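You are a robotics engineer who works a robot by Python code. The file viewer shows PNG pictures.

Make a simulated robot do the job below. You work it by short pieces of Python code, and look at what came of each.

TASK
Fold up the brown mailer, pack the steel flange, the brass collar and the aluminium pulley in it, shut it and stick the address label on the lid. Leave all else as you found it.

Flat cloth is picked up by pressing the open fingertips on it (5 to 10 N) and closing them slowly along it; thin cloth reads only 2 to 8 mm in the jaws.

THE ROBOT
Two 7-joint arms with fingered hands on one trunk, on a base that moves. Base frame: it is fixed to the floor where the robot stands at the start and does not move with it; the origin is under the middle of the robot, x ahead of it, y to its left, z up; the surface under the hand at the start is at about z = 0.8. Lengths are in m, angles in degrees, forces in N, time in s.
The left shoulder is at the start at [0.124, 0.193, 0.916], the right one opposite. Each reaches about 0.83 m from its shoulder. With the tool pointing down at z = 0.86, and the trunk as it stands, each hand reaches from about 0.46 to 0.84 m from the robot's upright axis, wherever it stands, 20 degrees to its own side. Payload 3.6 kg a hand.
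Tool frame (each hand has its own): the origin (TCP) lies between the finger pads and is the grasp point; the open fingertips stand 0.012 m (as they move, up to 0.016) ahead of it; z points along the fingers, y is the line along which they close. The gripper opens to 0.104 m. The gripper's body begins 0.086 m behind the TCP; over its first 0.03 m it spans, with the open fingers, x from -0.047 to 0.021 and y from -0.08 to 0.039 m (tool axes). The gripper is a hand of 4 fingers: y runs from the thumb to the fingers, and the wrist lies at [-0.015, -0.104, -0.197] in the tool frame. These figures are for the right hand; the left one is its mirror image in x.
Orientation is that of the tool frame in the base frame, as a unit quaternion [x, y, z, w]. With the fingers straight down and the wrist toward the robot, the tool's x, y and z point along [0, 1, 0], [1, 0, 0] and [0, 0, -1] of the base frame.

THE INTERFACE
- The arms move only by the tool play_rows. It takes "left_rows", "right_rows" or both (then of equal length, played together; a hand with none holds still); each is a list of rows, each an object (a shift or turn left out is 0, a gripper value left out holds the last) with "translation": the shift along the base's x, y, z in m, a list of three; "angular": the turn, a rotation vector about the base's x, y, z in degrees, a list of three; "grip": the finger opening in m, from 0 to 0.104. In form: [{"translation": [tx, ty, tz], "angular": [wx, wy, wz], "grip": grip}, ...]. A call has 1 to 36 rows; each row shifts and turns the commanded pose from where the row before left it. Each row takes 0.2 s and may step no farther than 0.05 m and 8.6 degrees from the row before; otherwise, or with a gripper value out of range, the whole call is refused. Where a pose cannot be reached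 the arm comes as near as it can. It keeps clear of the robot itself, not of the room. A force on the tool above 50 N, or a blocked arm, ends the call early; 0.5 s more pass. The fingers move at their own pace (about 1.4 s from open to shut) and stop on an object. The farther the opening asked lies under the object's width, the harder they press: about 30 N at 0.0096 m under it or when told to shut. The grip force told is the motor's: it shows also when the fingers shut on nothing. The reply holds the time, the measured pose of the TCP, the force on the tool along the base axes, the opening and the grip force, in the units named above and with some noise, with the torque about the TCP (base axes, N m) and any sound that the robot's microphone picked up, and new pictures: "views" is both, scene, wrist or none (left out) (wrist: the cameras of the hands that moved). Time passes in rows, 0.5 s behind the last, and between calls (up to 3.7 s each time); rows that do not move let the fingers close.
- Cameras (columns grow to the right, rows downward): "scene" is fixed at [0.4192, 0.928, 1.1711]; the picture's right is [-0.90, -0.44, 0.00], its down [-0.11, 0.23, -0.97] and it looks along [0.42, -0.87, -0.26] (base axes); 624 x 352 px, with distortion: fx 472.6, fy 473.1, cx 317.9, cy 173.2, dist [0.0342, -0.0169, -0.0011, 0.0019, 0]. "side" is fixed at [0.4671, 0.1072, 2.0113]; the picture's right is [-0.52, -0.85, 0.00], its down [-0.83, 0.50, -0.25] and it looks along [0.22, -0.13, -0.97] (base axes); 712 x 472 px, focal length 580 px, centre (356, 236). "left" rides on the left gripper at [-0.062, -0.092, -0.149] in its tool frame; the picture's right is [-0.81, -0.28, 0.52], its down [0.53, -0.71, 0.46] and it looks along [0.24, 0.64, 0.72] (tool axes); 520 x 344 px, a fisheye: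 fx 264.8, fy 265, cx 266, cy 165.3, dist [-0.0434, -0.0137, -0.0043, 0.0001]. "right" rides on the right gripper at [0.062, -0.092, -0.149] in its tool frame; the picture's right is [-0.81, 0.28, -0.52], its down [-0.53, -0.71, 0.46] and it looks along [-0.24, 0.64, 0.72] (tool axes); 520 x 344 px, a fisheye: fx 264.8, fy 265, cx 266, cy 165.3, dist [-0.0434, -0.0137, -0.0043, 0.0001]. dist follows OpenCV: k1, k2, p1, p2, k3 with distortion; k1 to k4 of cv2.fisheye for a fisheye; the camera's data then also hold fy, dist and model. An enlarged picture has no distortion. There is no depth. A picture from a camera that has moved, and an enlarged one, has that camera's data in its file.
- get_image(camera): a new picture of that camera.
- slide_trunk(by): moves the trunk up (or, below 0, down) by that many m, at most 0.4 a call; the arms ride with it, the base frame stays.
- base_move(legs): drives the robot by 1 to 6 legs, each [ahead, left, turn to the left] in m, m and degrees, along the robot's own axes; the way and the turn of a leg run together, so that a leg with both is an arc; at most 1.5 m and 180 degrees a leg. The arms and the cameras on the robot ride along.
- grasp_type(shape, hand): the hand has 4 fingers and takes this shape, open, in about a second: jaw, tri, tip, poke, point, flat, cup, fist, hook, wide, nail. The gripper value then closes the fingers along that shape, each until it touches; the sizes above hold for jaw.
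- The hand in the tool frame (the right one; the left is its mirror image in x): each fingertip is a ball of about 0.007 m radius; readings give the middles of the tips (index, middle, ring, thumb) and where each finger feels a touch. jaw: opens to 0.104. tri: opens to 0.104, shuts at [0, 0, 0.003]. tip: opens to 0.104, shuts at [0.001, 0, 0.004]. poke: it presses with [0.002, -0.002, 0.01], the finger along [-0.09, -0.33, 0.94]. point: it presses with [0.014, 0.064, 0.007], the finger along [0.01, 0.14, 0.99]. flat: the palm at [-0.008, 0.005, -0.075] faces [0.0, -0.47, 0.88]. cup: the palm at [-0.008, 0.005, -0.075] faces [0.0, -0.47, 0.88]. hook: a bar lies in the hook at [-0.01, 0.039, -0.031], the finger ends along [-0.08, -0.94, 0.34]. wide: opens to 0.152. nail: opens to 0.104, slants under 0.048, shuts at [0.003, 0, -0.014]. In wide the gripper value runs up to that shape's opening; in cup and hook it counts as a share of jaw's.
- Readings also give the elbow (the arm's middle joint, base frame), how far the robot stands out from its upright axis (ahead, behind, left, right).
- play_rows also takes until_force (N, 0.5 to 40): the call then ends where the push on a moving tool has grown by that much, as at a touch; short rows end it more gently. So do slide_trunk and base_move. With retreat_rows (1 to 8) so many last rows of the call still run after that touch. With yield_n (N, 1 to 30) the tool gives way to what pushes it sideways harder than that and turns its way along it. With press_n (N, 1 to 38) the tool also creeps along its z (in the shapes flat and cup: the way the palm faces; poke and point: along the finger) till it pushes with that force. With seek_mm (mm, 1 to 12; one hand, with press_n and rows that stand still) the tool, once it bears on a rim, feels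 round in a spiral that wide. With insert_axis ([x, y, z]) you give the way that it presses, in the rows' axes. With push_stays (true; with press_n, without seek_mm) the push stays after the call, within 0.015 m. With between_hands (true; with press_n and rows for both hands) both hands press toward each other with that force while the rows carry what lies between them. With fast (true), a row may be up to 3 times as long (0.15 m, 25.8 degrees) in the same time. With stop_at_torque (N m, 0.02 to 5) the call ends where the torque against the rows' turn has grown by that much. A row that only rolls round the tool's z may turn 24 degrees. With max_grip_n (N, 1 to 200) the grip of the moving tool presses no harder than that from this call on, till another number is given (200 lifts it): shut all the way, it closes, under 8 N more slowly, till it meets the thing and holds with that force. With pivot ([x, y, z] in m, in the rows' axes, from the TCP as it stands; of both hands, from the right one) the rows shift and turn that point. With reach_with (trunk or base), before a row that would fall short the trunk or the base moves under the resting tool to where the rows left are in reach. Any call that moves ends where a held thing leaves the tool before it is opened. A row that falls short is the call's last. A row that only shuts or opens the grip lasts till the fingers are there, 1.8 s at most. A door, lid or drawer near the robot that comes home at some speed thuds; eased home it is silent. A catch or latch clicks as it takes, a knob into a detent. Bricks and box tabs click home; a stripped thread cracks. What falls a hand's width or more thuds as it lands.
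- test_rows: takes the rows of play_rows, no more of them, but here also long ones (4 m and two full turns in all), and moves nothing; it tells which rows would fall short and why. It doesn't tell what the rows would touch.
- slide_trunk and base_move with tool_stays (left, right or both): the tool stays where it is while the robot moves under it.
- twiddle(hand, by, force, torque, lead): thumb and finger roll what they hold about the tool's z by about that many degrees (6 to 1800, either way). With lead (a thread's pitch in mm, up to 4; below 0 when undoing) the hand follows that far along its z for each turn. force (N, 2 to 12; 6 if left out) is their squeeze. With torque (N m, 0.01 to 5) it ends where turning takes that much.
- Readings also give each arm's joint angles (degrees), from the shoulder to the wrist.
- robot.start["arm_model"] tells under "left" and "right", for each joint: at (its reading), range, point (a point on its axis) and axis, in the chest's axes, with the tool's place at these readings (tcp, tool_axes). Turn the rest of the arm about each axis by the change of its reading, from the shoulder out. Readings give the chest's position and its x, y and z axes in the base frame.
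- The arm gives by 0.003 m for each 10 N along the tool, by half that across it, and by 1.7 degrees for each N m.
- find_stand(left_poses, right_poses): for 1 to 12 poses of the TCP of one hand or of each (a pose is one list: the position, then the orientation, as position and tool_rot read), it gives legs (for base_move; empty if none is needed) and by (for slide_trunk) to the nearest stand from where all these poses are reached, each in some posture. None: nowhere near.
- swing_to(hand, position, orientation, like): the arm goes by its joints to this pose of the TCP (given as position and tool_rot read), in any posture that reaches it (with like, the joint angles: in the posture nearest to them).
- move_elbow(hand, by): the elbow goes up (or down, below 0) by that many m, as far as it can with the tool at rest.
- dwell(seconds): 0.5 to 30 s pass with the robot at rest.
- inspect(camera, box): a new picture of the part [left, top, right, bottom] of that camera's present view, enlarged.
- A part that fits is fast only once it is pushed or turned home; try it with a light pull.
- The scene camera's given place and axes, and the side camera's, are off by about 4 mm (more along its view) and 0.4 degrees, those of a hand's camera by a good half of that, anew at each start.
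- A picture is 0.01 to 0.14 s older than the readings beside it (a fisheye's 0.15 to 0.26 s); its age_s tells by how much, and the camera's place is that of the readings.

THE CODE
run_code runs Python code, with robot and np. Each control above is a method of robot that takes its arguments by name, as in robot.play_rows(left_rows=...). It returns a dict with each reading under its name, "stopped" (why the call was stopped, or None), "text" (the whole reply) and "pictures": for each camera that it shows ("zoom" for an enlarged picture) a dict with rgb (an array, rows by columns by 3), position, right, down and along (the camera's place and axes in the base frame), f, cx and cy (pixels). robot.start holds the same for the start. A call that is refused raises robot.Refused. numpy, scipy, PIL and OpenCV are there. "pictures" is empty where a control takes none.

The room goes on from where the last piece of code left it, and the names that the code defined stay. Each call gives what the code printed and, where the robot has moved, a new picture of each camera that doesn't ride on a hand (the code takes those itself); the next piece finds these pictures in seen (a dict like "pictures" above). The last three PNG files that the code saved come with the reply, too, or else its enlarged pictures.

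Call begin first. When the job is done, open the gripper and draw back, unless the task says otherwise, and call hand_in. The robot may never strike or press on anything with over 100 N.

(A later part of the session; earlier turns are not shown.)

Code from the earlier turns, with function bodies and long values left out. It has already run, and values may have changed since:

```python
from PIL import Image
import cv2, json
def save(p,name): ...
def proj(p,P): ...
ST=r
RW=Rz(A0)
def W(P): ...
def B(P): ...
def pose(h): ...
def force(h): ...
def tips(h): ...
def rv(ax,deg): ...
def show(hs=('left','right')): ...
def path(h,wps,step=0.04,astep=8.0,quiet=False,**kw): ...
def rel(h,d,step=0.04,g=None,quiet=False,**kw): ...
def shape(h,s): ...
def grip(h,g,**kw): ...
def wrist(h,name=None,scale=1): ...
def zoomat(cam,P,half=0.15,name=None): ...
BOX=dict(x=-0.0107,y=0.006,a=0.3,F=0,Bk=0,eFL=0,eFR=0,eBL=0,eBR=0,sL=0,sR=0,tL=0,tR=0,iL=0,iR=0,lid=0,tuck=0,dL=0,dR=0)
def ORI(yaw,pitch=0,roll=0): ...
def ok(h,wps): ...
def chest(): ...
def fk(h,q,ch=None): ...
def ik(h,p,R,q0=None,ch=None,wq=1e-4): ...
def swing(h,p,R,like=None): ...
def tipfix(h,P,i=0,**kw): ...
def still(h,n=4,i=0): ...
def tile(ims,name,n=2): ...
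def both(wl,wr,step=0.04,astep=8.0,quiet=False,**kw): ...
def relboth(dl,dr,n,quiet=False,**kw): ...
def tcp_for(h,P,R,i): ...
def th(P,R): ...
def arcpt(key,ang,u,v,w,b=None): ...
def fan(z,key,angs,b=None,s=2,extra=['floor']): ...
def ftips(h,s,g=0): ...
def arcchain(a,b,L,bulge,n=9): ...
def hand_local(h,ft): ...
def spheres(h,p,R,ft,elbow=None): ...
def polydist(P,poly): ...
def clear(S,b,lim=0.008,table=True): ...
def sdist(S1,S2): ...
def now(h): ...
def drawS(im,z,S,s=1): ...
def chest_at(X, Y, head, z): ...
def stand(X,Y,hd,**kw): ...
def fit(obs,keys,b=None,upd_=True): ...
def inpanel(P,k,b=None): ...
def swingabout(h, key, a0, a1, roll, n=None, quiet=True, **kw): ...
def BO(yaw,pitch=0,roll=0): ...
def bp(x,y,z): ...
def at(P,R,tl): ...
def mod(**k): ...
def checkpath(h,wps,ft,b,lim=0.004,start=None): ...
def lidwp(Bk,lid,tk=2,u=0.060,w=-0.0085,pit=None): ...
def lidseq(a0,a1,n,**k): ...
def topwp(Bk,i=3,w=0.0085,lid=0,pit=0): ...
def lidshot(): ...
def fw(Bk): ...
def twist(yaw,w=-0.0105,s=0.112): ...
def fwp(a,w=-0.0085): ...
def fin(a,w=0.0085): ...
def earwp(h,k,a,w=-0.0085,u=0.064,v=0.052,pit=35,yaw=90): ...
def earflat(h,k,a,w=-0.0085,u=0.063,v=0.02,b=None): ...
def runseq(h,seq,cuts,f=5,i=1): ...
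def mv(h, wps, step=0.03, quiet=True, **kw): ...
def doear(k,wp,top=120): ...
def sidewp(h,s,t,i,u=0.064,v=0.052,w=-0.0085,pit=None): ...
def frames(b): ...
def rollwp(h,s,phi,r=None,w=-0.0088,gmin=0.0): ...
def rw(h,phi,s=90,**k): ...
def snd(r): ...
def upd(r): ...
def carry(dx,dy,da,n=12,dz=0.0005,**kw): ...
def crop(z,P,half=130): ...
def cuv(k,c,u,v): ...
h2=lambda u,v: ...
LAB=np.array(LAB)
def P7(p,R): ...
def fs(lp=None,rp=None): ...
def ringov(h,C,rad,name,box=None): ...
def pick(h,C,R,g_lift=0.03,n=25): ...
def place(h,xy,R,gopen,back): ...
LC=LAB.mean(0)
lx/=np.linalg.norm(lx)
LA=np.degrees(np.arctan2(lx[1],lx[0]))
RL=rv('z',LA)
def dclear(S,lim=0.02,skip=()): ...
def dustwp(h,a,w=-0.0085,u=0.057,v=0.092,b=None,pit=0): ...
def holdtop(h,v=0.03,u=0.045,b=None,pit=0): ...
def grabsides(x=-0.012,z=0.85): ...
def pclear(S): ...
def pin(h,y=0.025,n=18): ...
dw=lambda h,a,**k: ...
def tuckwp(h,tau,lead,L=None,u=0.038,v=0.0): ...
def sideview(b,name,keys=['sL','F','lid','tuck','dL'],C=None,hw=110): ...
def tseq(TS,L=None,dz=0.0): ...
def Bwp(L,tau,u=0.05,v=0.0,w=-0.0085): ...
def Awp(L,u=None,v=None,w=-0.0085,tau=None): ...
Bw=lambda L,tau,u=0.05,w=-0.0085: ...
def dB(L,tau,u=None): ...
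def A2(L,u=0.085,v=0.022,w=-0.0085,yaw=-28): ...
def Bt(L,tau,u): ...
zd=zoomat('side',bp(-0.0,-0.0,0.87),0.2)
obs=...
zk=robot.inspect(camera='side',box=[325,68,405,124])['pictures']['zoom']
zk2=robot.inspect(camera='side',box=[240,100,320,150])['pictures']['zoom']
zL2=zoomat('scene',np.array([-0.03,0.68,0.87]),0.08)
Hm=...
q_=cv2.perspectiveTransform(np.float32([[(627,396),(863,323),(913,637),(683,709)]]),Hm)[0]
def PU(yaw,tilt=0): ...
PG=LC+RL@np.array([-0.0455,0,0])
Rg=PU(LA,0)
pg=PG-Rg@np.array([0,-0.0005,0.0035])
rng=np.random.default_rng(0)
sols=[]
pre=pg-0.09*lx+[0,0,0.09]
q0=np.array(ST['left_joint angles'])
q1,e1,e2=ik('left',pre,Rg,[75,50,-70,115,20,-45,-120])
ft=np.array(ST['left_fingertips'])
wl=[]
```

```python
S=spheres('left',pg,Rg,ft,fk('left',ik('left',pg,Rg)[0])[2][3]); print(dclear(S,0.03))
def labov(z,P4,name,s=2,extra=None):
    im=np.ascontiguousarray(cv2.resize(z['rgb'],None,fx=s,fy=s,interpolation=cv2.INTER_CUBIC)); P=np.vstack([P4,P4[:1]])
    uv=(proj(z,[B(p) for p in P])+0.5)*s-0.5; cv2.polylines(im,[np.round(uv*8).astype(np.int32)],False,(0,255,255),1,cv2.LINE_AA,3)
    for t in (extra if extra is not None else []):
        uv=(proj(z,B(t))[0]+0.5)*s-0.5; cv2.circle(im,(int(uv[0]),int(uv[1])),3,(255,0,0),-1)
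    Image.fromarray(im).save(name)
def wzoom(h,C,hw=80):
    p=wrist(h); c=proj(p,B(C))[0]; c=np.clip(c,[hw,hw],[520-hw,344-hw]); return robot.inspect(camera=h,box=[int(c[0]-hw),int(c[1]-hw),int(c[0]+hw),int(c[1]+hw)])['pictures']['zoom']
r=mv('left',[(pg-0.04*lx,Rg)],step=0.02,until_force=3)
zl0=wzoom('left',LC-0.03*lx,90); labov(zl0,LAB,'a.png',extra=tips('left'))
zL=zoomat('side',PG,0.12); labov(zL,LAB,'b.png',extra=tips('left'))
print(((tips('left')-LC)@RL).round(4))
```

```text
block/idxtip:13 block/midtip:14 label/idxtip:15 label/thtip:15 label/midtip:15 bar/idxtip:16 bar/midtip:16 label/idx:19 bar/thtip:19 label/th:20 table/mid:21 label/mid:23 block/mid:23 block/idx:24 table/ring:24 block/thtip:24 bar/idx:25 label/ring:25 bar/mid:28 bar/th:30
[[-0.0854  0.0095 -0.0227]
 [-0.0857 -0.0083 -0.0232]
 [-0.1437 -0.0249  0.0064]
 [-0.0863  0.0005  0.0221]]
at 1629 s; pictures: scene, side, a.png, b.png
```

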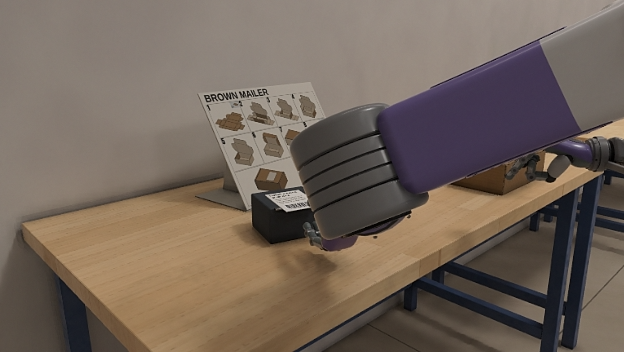

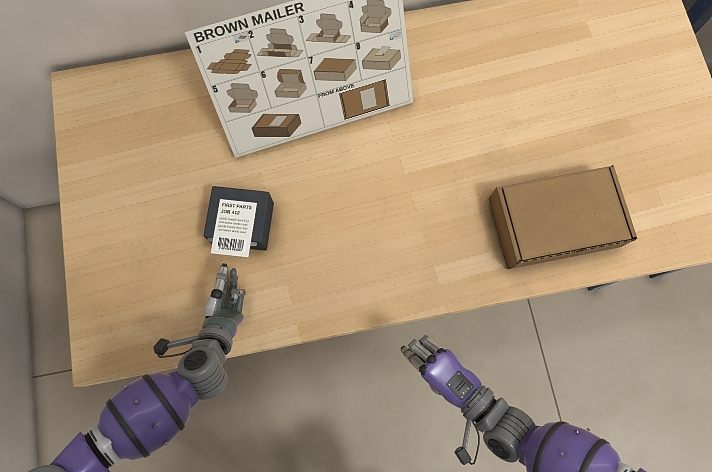

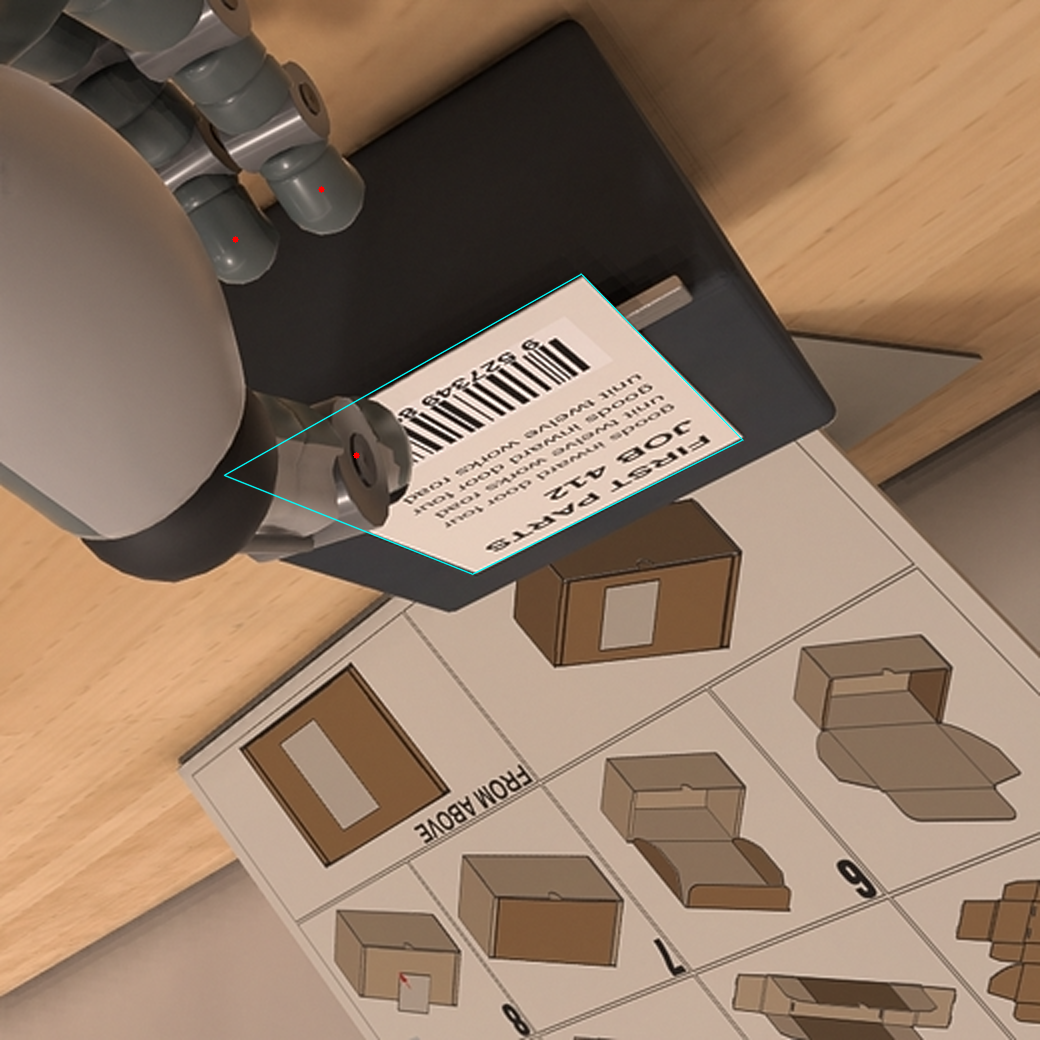

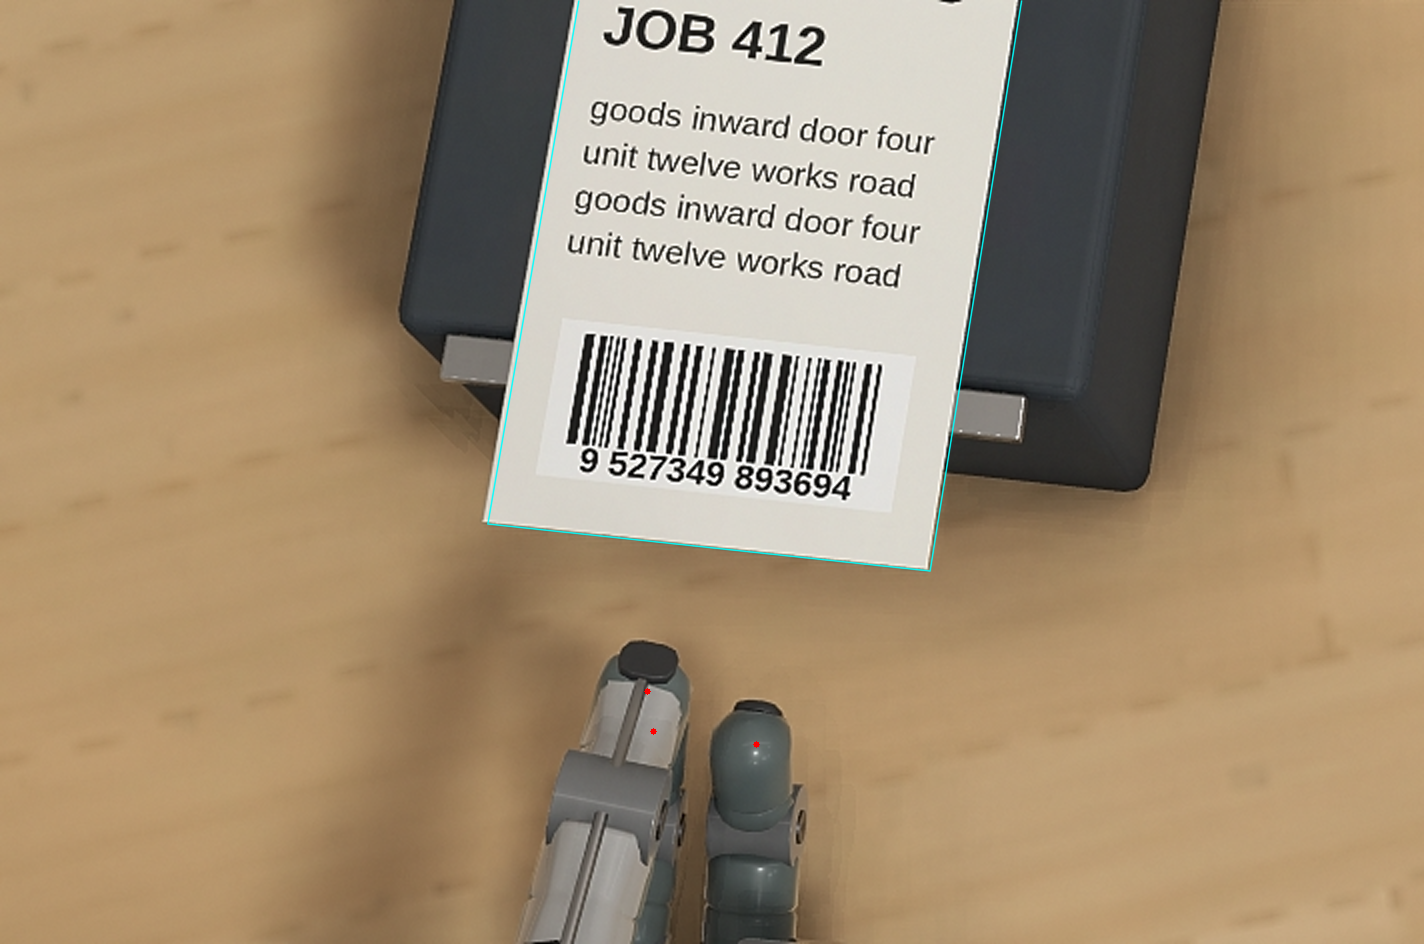

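```python
r=path('left',[(pg+[0,0,0.0005],Rg)],step=0.005,quiet=True,until_force=2.5); print(r['stopped'],((tips('left')-LC)@RL).round(4))
if not r['stopped']:
    grip('left',0.012,max_grip_n=6); still('left')
    grip('left',0.0,max_grip_n=6); still('left'); print(ST['left_grip_width'],ST['left_grip_force'],((tips('left')-LC)@RL).round(4))
zl1=wzoom('left',LC-0.02*lx,95); labov(zl1,LAB,'a.png',extra=tips('left'))
zL=zoomat('side',LC,0.14); labov(zL,LAB,'b.png',extra=tips('left'))
z=wzoom('right',LC,50); labov(z,LAB,'c.png')
```

```text
None [[-0.0453  0.0093 -0.0234]
 [-0.0457 -0.0085 -0.0239]
 [-0.1039 -0.0248  0.0054]
 [-0.0463 -0.0001  0.0214]]
left w 0.0119 gf 0.0 [[-0.0094, 0.0125, 0.0038], [0.0084, 0.0135, 0.004], [0.0253, -0.0072, -0.0543], [-0.0003, -0.0153, 0.0035]]
meanF [-0.18 -0.03  0.24] tip [-0.0446  0.6911  0.8619] tool tip [-0.0077, 0.0121, 0.0041] None 
left w 0.0002 gf 6.1 [[-0.0088, 0.0064, 0.0035], [0.0094, 0.0057, 0.0026], [0.025, -0.0073, -0.0571], [0.0002, -0.0056, 0.0027]]
meanF [ 0.73 -0.11  2.51] tip [-0.044   0.6908  0.8702] tool tip [-0.0088, 0.0064, 0.0035] [[-0.0096, 0.0006, 0.0042], [0.0075, 0.0007, 0.0033], None, [-0.0002, -0.0002, 0.003]] 
0.0002 6.0 [[-0.0449  0.0082 -0.0053]
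 [-0.0452 -0.0088 -0.0047]
 [-0.1124 -0.0258  0.0069]
 [-0.0457 -0.0009  0.0066]]
at 1636 s; pictures: scene, side, a.png, b.png, c.png
```

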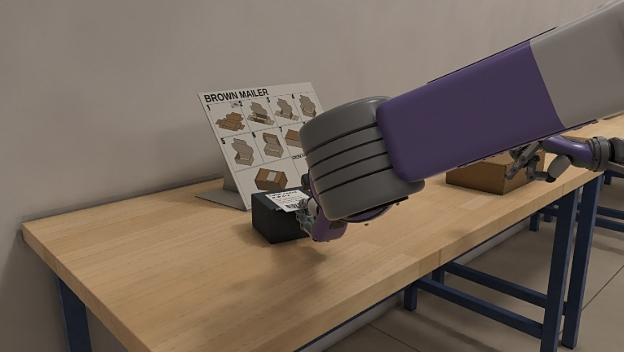

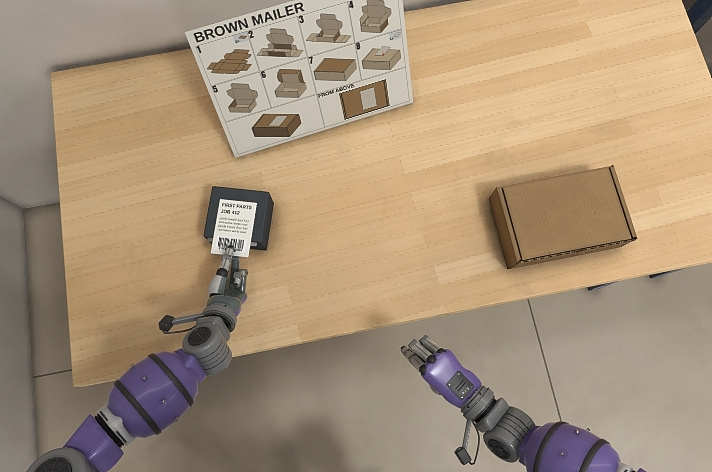

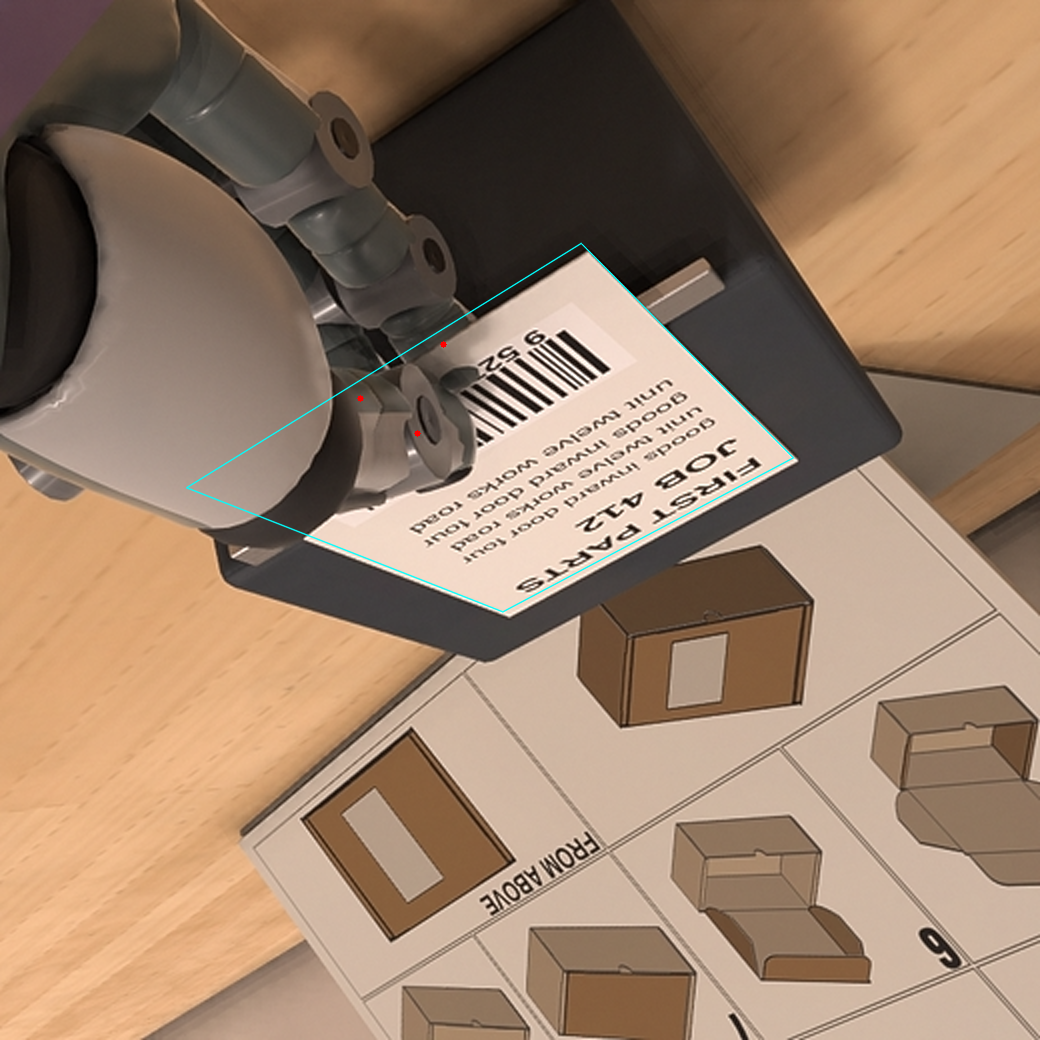

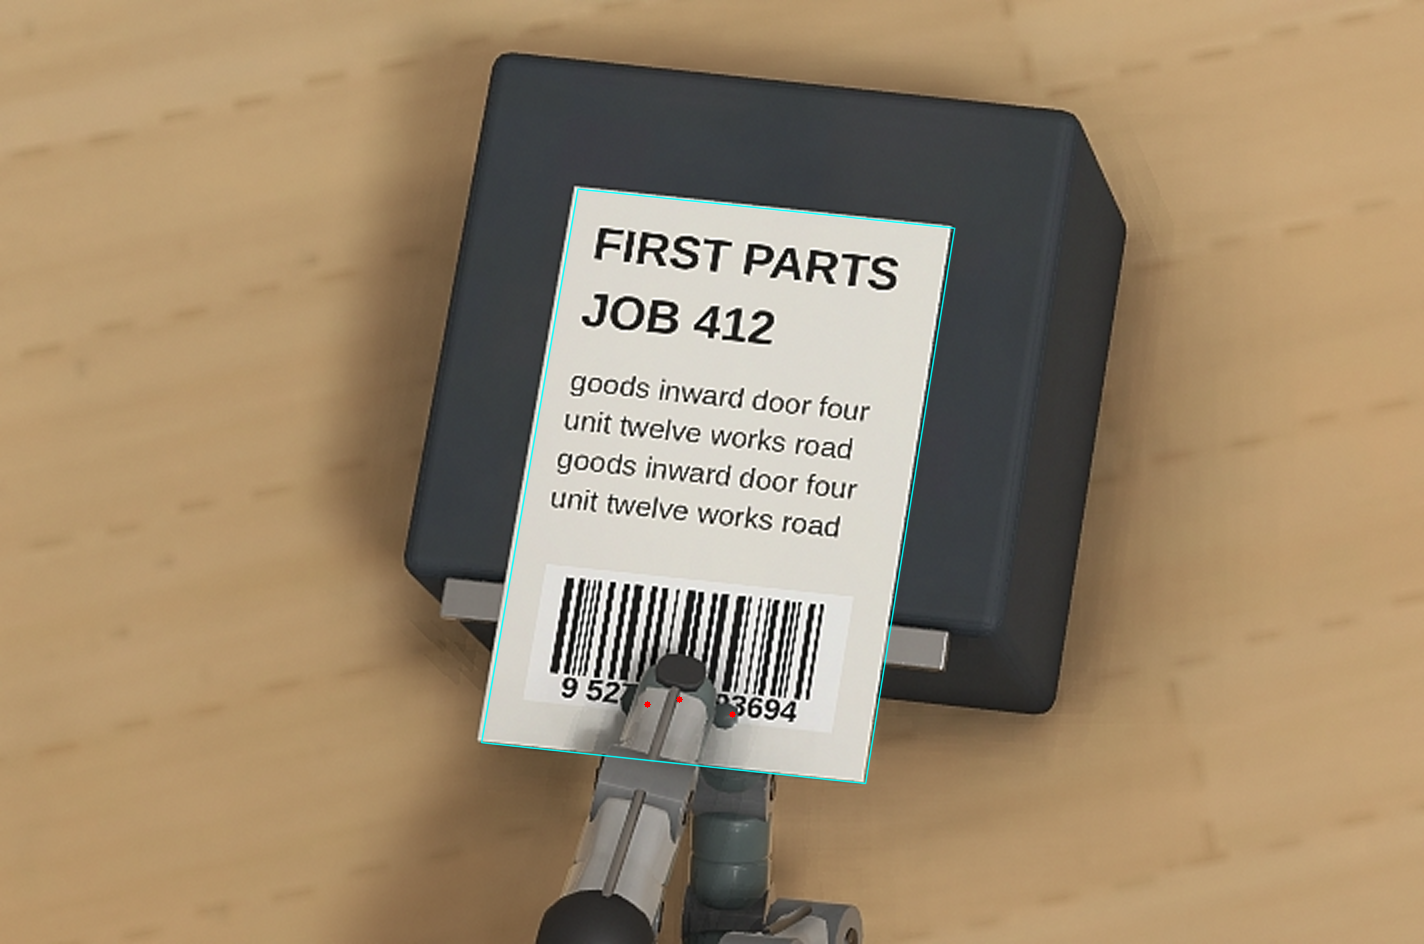

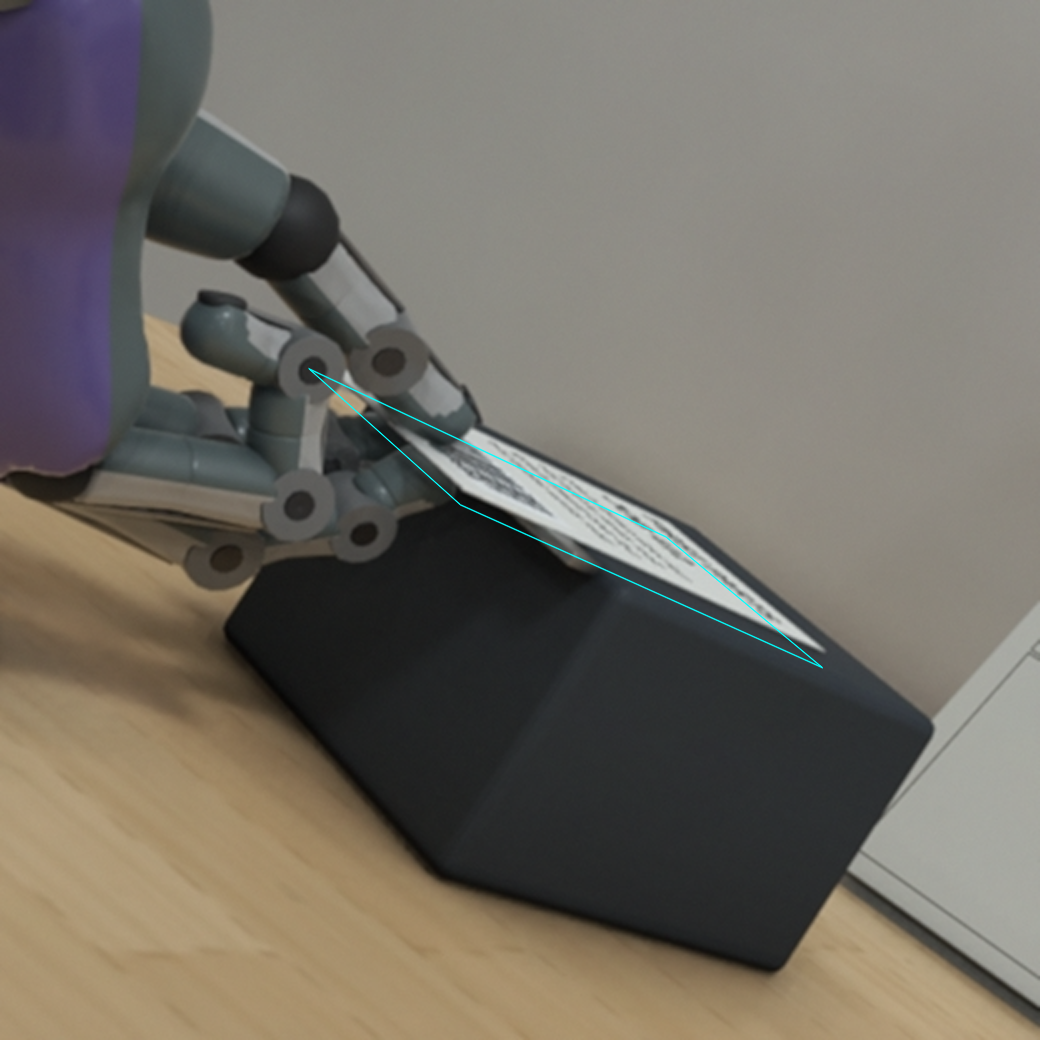

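```python
for i in range(5):
    r=rel('left',[0,0,0.001],step=0.0005,quiet=True,until_force=6); still('left'); print(ST['left_grip_width'],ST['left_grip_force'],pose('left')[0])
    if r['stopped']: print(r['stopped']); break
    if (RW.T@np.array(ST['left_mean force']))[2]<-4: break
zl1=wzoom('left',LC-0.02*lx,95); labov(zl1,LAB,'a.png',extra=tips('left'))
z=wzoom('right',LC,50); labov(z,LAB,'c.png')
```

```text
meanF [ 0.54 -0.26  1.14] tip [-0.044   0.6908  0.8703] tool tip [-0.0088, 0.0064, 0.0035] [[-0.0085, -0.0001, 0.0043], [0.0082, -0.0003, 0.0031], None, [0.0, 0.0004, 0.0028]] 
0.0002 6.4 [-0.0499  0.6834  0.8767]
meanF [-0.    0.03  0.04] tip [-0.0455  0.6916  0.8704] tool tip [-0.0088, 0.0064, 0.0035] [[-0.0085, 0.0002, 0.0045], [0.0089, 0.0008, 0.0032], None, [-0.0015, -0.0006, 0.0033]] 
0.0002 5.8 [-0.0515  0.6841  0.8767]
meanF [ 0.07 -0.06  0.12] tip [-0.0445  0.6901  0.8743] tool tip [-0.0086, 0.0052, 0.0039] [[-0.0087, 0.0009, 0.0041], [0.0087, 0.0013, 0.0025], None, [-0.0005, 0.0001, 0.0035]] 
0.0002 6.1 [-0.0507  0.683   0.8795]
meanF [ 0.13 -0.07  0.03] tip [-0.0433  0.6889  0.8729] tool tip [-0.0073, 0.006, 0.0043] [[-0.0079, -0.0003, 0.0046], [0.0088, 0.0014, 0.0031], None, [-0.0005, 0.0, 0.003]] 
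0.0002 6.1 [-0.0496  0.6831  0.8789]
meanF [-0.19 -0.3   0.22] tip [-0.045   0.6888  0.8752] tool tip [-0.0073, 0.006, 0.0043] [[-0.0079, -0.0004, 0.0039], [0.008, 0.0012, 0.0026], None, [-0.0007, -0.0002, 0.0026]] 
0.0002 6.2 [-0.0513  0.6831  0.8812]
at 1644 s; pictures: scene, side, a.png, c.png
```

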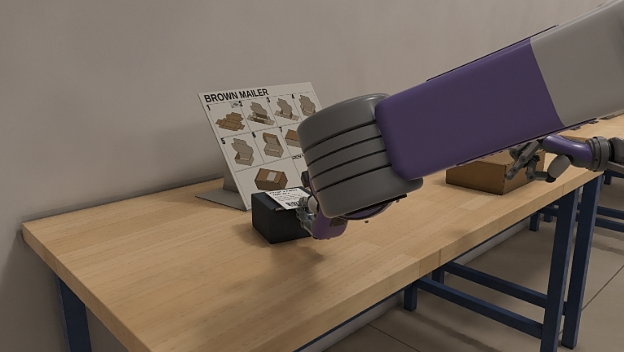

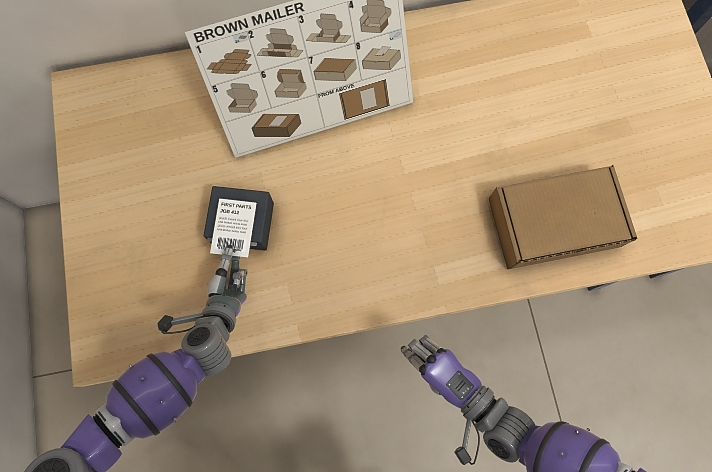

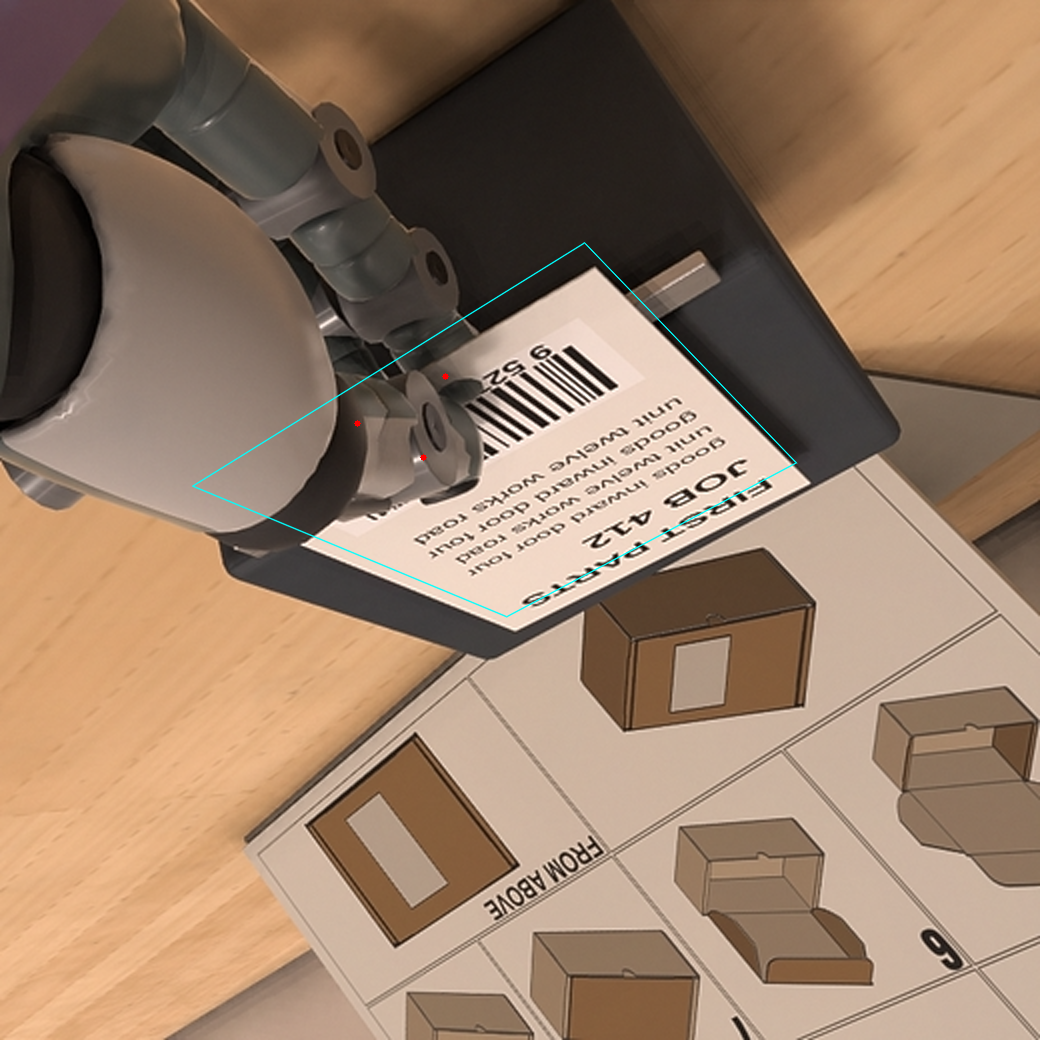

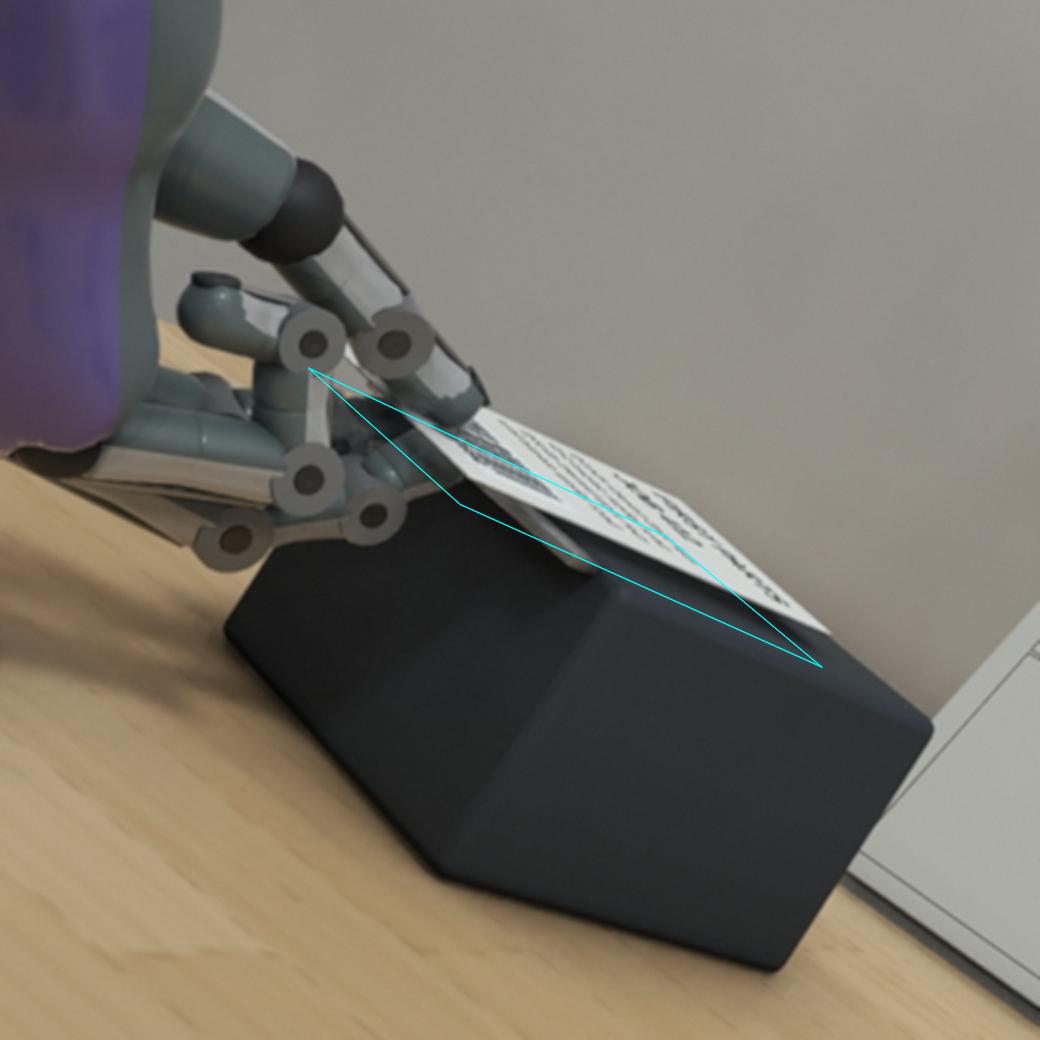

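```python
import inspect as _i
print(pose('left'),pose('right'))
print(BOX)
wrist('left','l.png',2)
```

```text
<lambda> (u, v)
(array([-0.0513,  0.6831,  0.8812]), array([[-0.2984,  0.0039,  0.9544],
       [-0.9544,  0.0041, -0.2984],
       [-0.0051, -1.    ,  0.0025]])) (array([-0.3074,  0.3818,  0.9296]), array([[-0.577 ,  0.528 ,  0.6231],
       [ 0.8168,  0.3697,  0.443 ],
       [ 0.0036,  0.7646, -0.6445]]))
{'x': -0.09821268684175526, 'y': 0.0040350567525614745, 'a': 0.4466296692208212, 'F': 89.2844059028889, 'Bk': 89.5, 'eFL': 90, 'eFR': 90, 'eBL': 90, 'eBR': 90, 'sL': 90, 'sR': 90, 'tL': 90, 'tR': 90, 'iL': 90, 'iR': 90, 'lid': 91, 'tuck': 90, 'dL': 92, 'dR': 91, 'z': 0.8014, 'pit': 0, 'rol': 0}
at 1644 s; pictures: l.png
```

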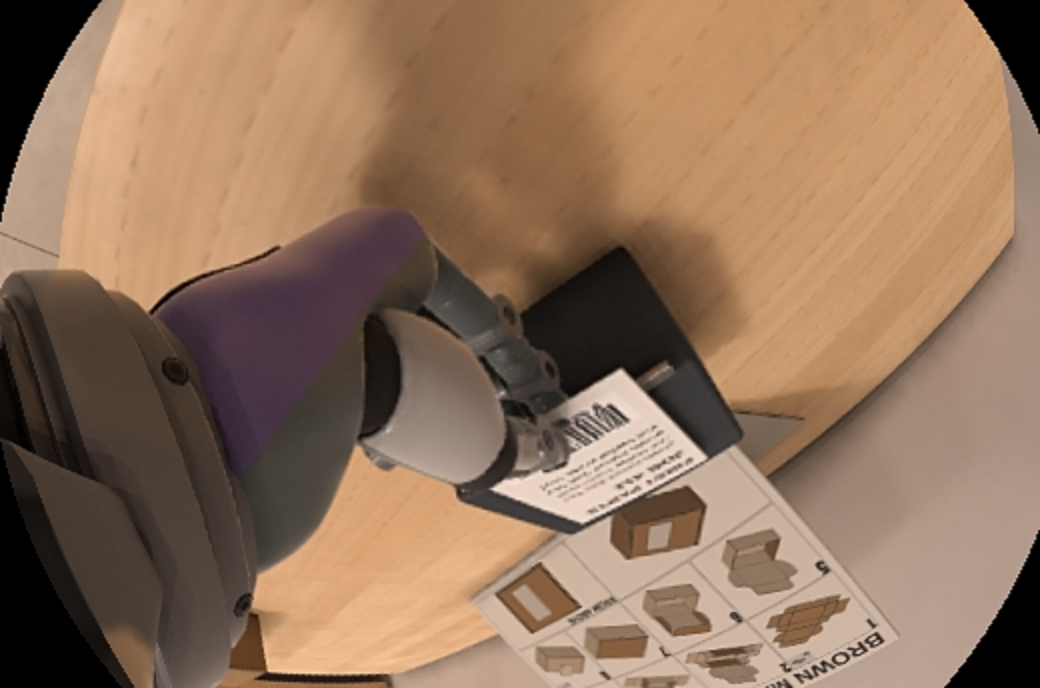

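```python
r=rel('left',(0,0,0.03),step=0.004)
print(force('left'))
r=rel('left',(-0.02,0.006,0.055),step=0.01)
print(force('left'), ST['left'] if 'left' in ST else ST.keys())
wrist('left','l.png',2)
p,R=pose('left')
z=zoomat('side',p+np.array([0.04,0,0]),0.14,'s.png')
z2=zoomat('scene',p+np.array([0.04,0,-0.03]),0.14,'c.png')
```

```text
t 1645.9 stopped None
  left tri p [-0.0505  0.6838  0.9112] y [ 0.    0.01 -1.  ] z [ 0.96 -0.3   0.  ] F [ 0.1  1.1 -0.9] w 0.0002 gf 5.9 q [92.8, 37.3, -92.4, 92.6, 19.8, -42.9, -110.1]
  >> left_touch: [[-0.0086, -0.0002, 0.004], [0.0084, 0.0014, 0.0038], -, [-0.0003, 0.0001, 0.003]] | left joints allow a turn about the tool's z of: [150.0, -320.0]
[ 0.1191  1.1117 -0.9   ]
t 1647.5 stopped None
  left tri p [-0.0709  0.6903  0.9665] y [ 0.    0.01 -1.  ] z [ 0.96 -0.3   0.  ] F [-0.8  0.  -0.2] w 0.0002 gf 5.8 q [98.0, 42.5, -91.5, 103.5, 25.5, -49.4, -111.9]
  >> left_touch: [[-0.0077, 0.0006, 0.0024], [0.0094, 0.0002, 0.0033], -, [-0.0004, -0.0003, 0.0029]] | left joints allow a turn about the tool's z of: [140.0, -330.0]
[-0.7607  0.0365 -0.2   ] dict_keys(['stopped', 'text', 't', 'left_position', 'left_tool_rot', 'left_contact_force', 'left_torque', 'left_grip_width', 'left_grip_force', 'left_shape', 'left_fingertips', 'left_touch', 'left_joint angles', 'left_elbow', 'right_position', 'right_tool_rot', 'right_contact_force', 'right_torque', 'right_grip_width', 'right_grip_force', 'right_shape', 'right_fingertips', 'right_joint angles', 'right_elbow', "left joints allow a turn about the tool's z of", 'trunk travel left (down, up)', 'robot x, y, heading', 'stands out', 'chest position', 'chest axes', 'pictures'])
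at 1648 s; pictures: scene, side, l.png, s.png, c.png
```

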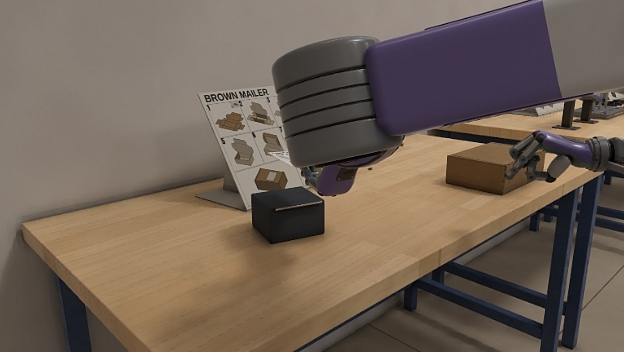

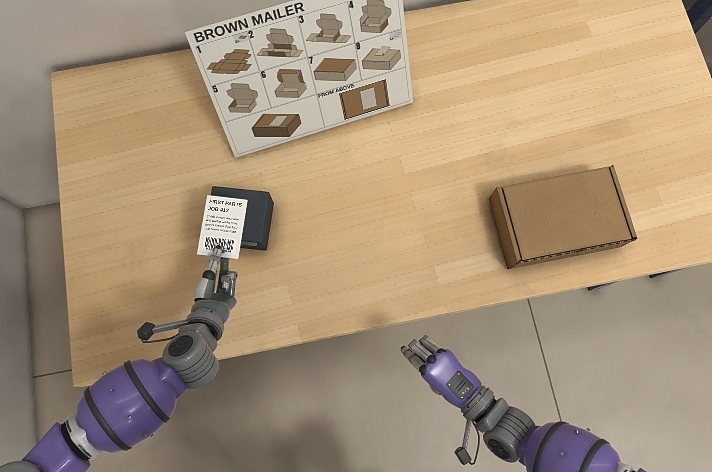

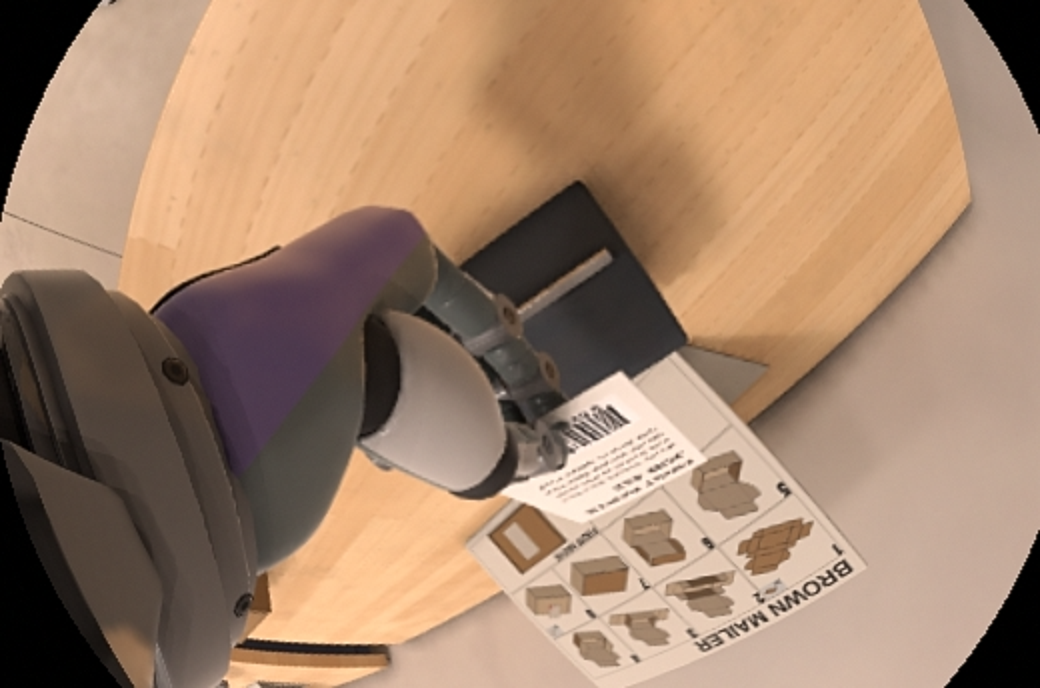

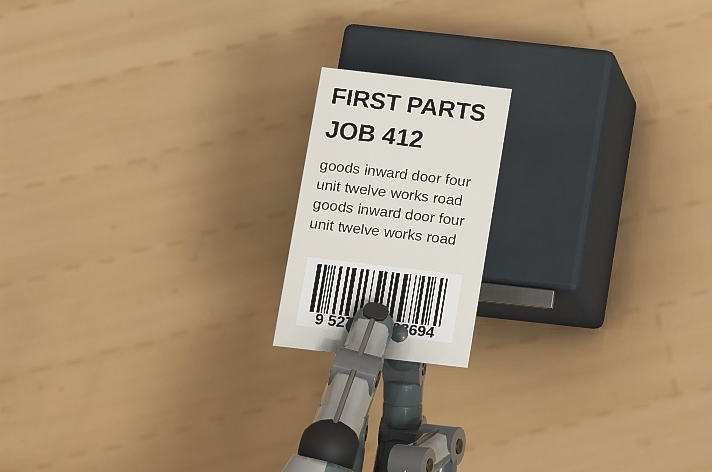

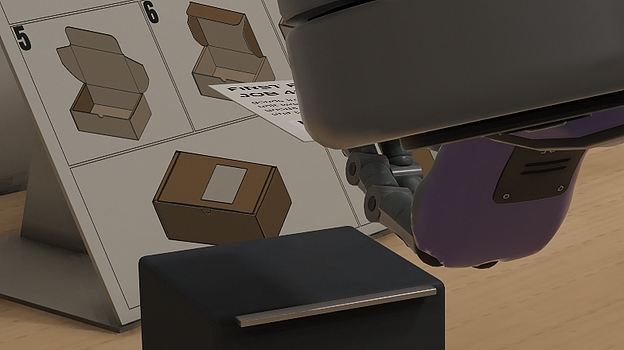

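```python
r=robot.inspect(camera='side',box=[310,70,420,135])
save(r['pictures']['zoom'],'a.png')
r=robot.inspect(camera='side',box=[180,0,420,160])
save(r['pictures']['zoom'],'b.png')
r=robot.inspect(camera='scene',box=[240,150,300,200])
save(r['pictures']['zoom'],'c.png')
```

```text
at 1648 s; pictures: a.png, b.png, c.png
```

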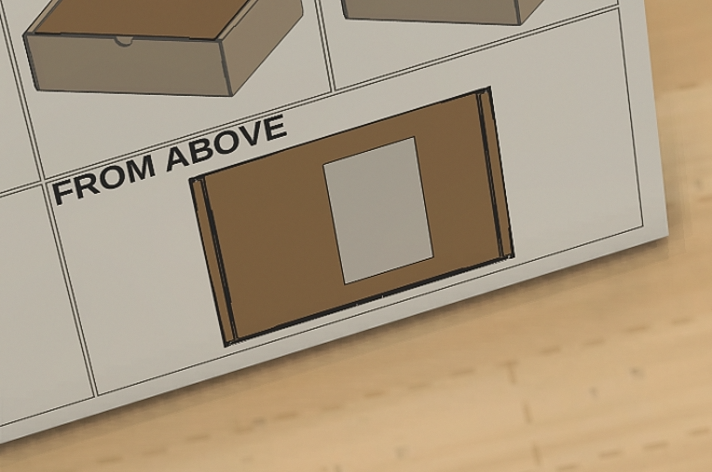

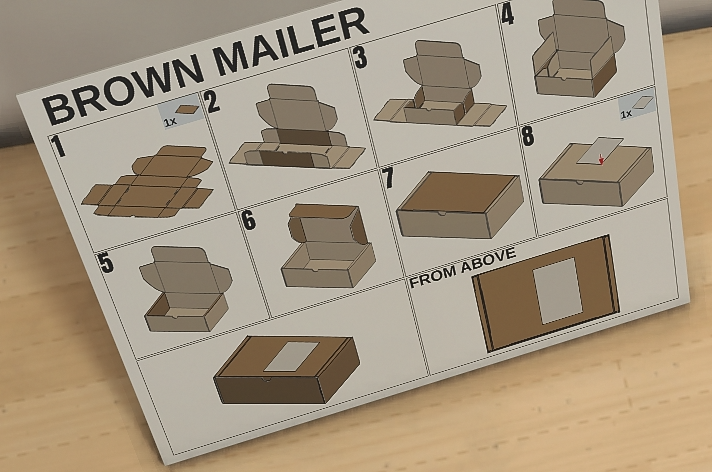

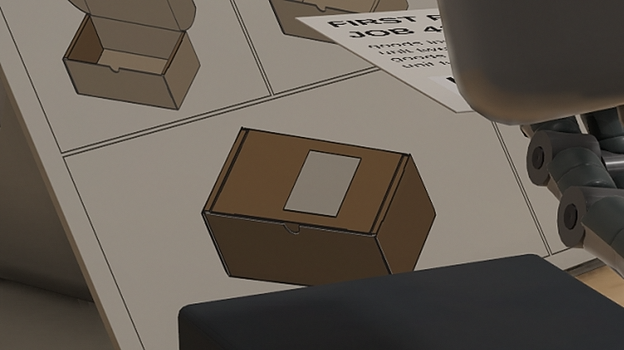

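```python
wps=[(np.array([-0.17,0.70,1.01]),PU(-8,5))]
print(ok('left',wps))
r=path('left',wps,step=0.015,astep=3)
print(pose('right')[0])
r=stand(-0.70,-0.10,0)
print(r['stopped'], ST['robot x, y, heading'])
show(r) if False else None
print(pose('left')[0],pose('right')[0])
wrist('left','l.png',2)
```

```text
every row is in reach
True
t 1649.6 stopped None
  left tri p [-0.1688  0.699   1.009 ] y [-0.09  0.01 -1.  ] z [ 0.99 -0.14 -0.09] F [-0.3 -1.1 -0.2] w 0.0002 gf 6.1 q [100.4, 47.1, -88.2, 127.8, 29.7, -76.5, -100.6]
  >> left_touch: [[-0.0083, 0.0004, 0.0033], [0.009, 0.0008, 0.0035], -, [0.0004, 0.0005, 0.0027]] | left joints allow a turn about the tool's z of: [90.0, -200.0]
[-0.3073  0.3817  0.9295]
stand [-0.7048 -0.1003] -0.2 None
Traceback (most recent call last):
  File "code180", line 6, in <module>
    print(r['stopped'], ST['robot x, y, heading'])
          ~^^^^^^^^^^^
TypeError: 'NoneType' object is not subscriptable
at 1656 s; pictures: scene, side
```

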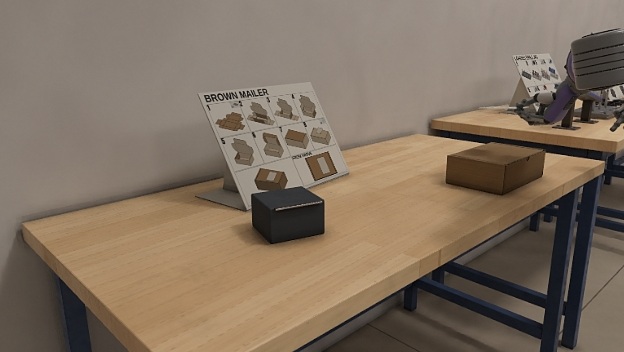

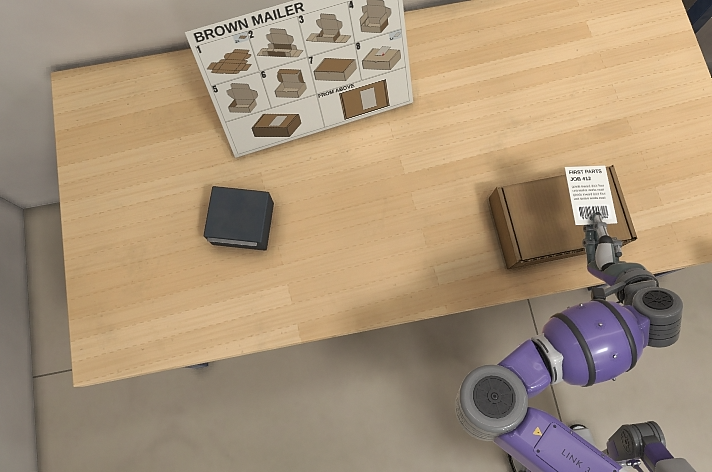

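```python
p,R=pose('left'); print(p,R); print(pose('right')[0])
def labpts(p,R,c=0.0455,dx=0,dyaw=0):
    pin=p+R@np.array([0,-0.0005,0.0035])
    out=[]
    ca,sa=np.cos(np.radians(dyaw)),np.sin(np.radians(dyaw))
    for s,t in [(-1,-1),(-1,1),(1,1),(1,-1)]:
        a=c+s*0.1137/2; b=dx+t*0.0757/2
        out.append(pin+R@np.array([b*ca+a*sa,0,a*ca-b*sa]))
    return np.array(out)
P4=labpts(p,R)
z=zoomat('side',P4.mean(0),0.10)
labov(z,P4,'s.png',s=1)
z2=zoomat('scene',P4.mean(0)-np.array([0,0,0.04]),0.16)
labov(z2,P4,'c.png',s=2)
w=wrist('left')
labov(w,P4,'l.png',s=2)
for tilt in [12,17,22,27]:
    Rt=PU(BOX['a'],tilt)
    far=bp(0.0568,-0.02,0.8812)
    pin=far-Rt[:,2]*(0.0455+0.0568)
    tcp=pin-Rt@np.array([0,-0.0005,0.0035])
    S=spheres('left',tcp,Rt,ftips('left','tri',0.0))
    print(tilt,tcp,clear(S,BOX,0.02))
```

```text
[-0.1483  0.0091  1.0087] [[-0.1358 -0.0871  0.9869]
 [-0.9907  0.0064 -0.1357]
 [ 0.0055 -0.9962 -0.0872]]
[-0.2845 -0.3082  0.9296]
12 [-0.1448 -0.0163  0.9027] F/mid:-4 lid/mid:-2 tuck/mid:-2 F/idx:2 lid/idx:3 tuck/idx:3 F/ring:5 lid/midtip:9 lid/idxtip:9 lid/ring:10 tuck/ring:10
17 [-0.1426 -0.0163  0.9117] F/mid:8 lid/mid:10 tuck/mid:10 F/ring:13 F/idx:14 lid/idx:15 tuck/idx:15 lid/ring:17 tuck/ring:17 lid/idxtip:17 lid/midtip:17
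22 [-0.1395 -0.0163  0.9204] F/mid:20
27 [-0.1358 -0.0163  0.9288]
at 1656 s; pictures: s.png, c.png, l.png
```

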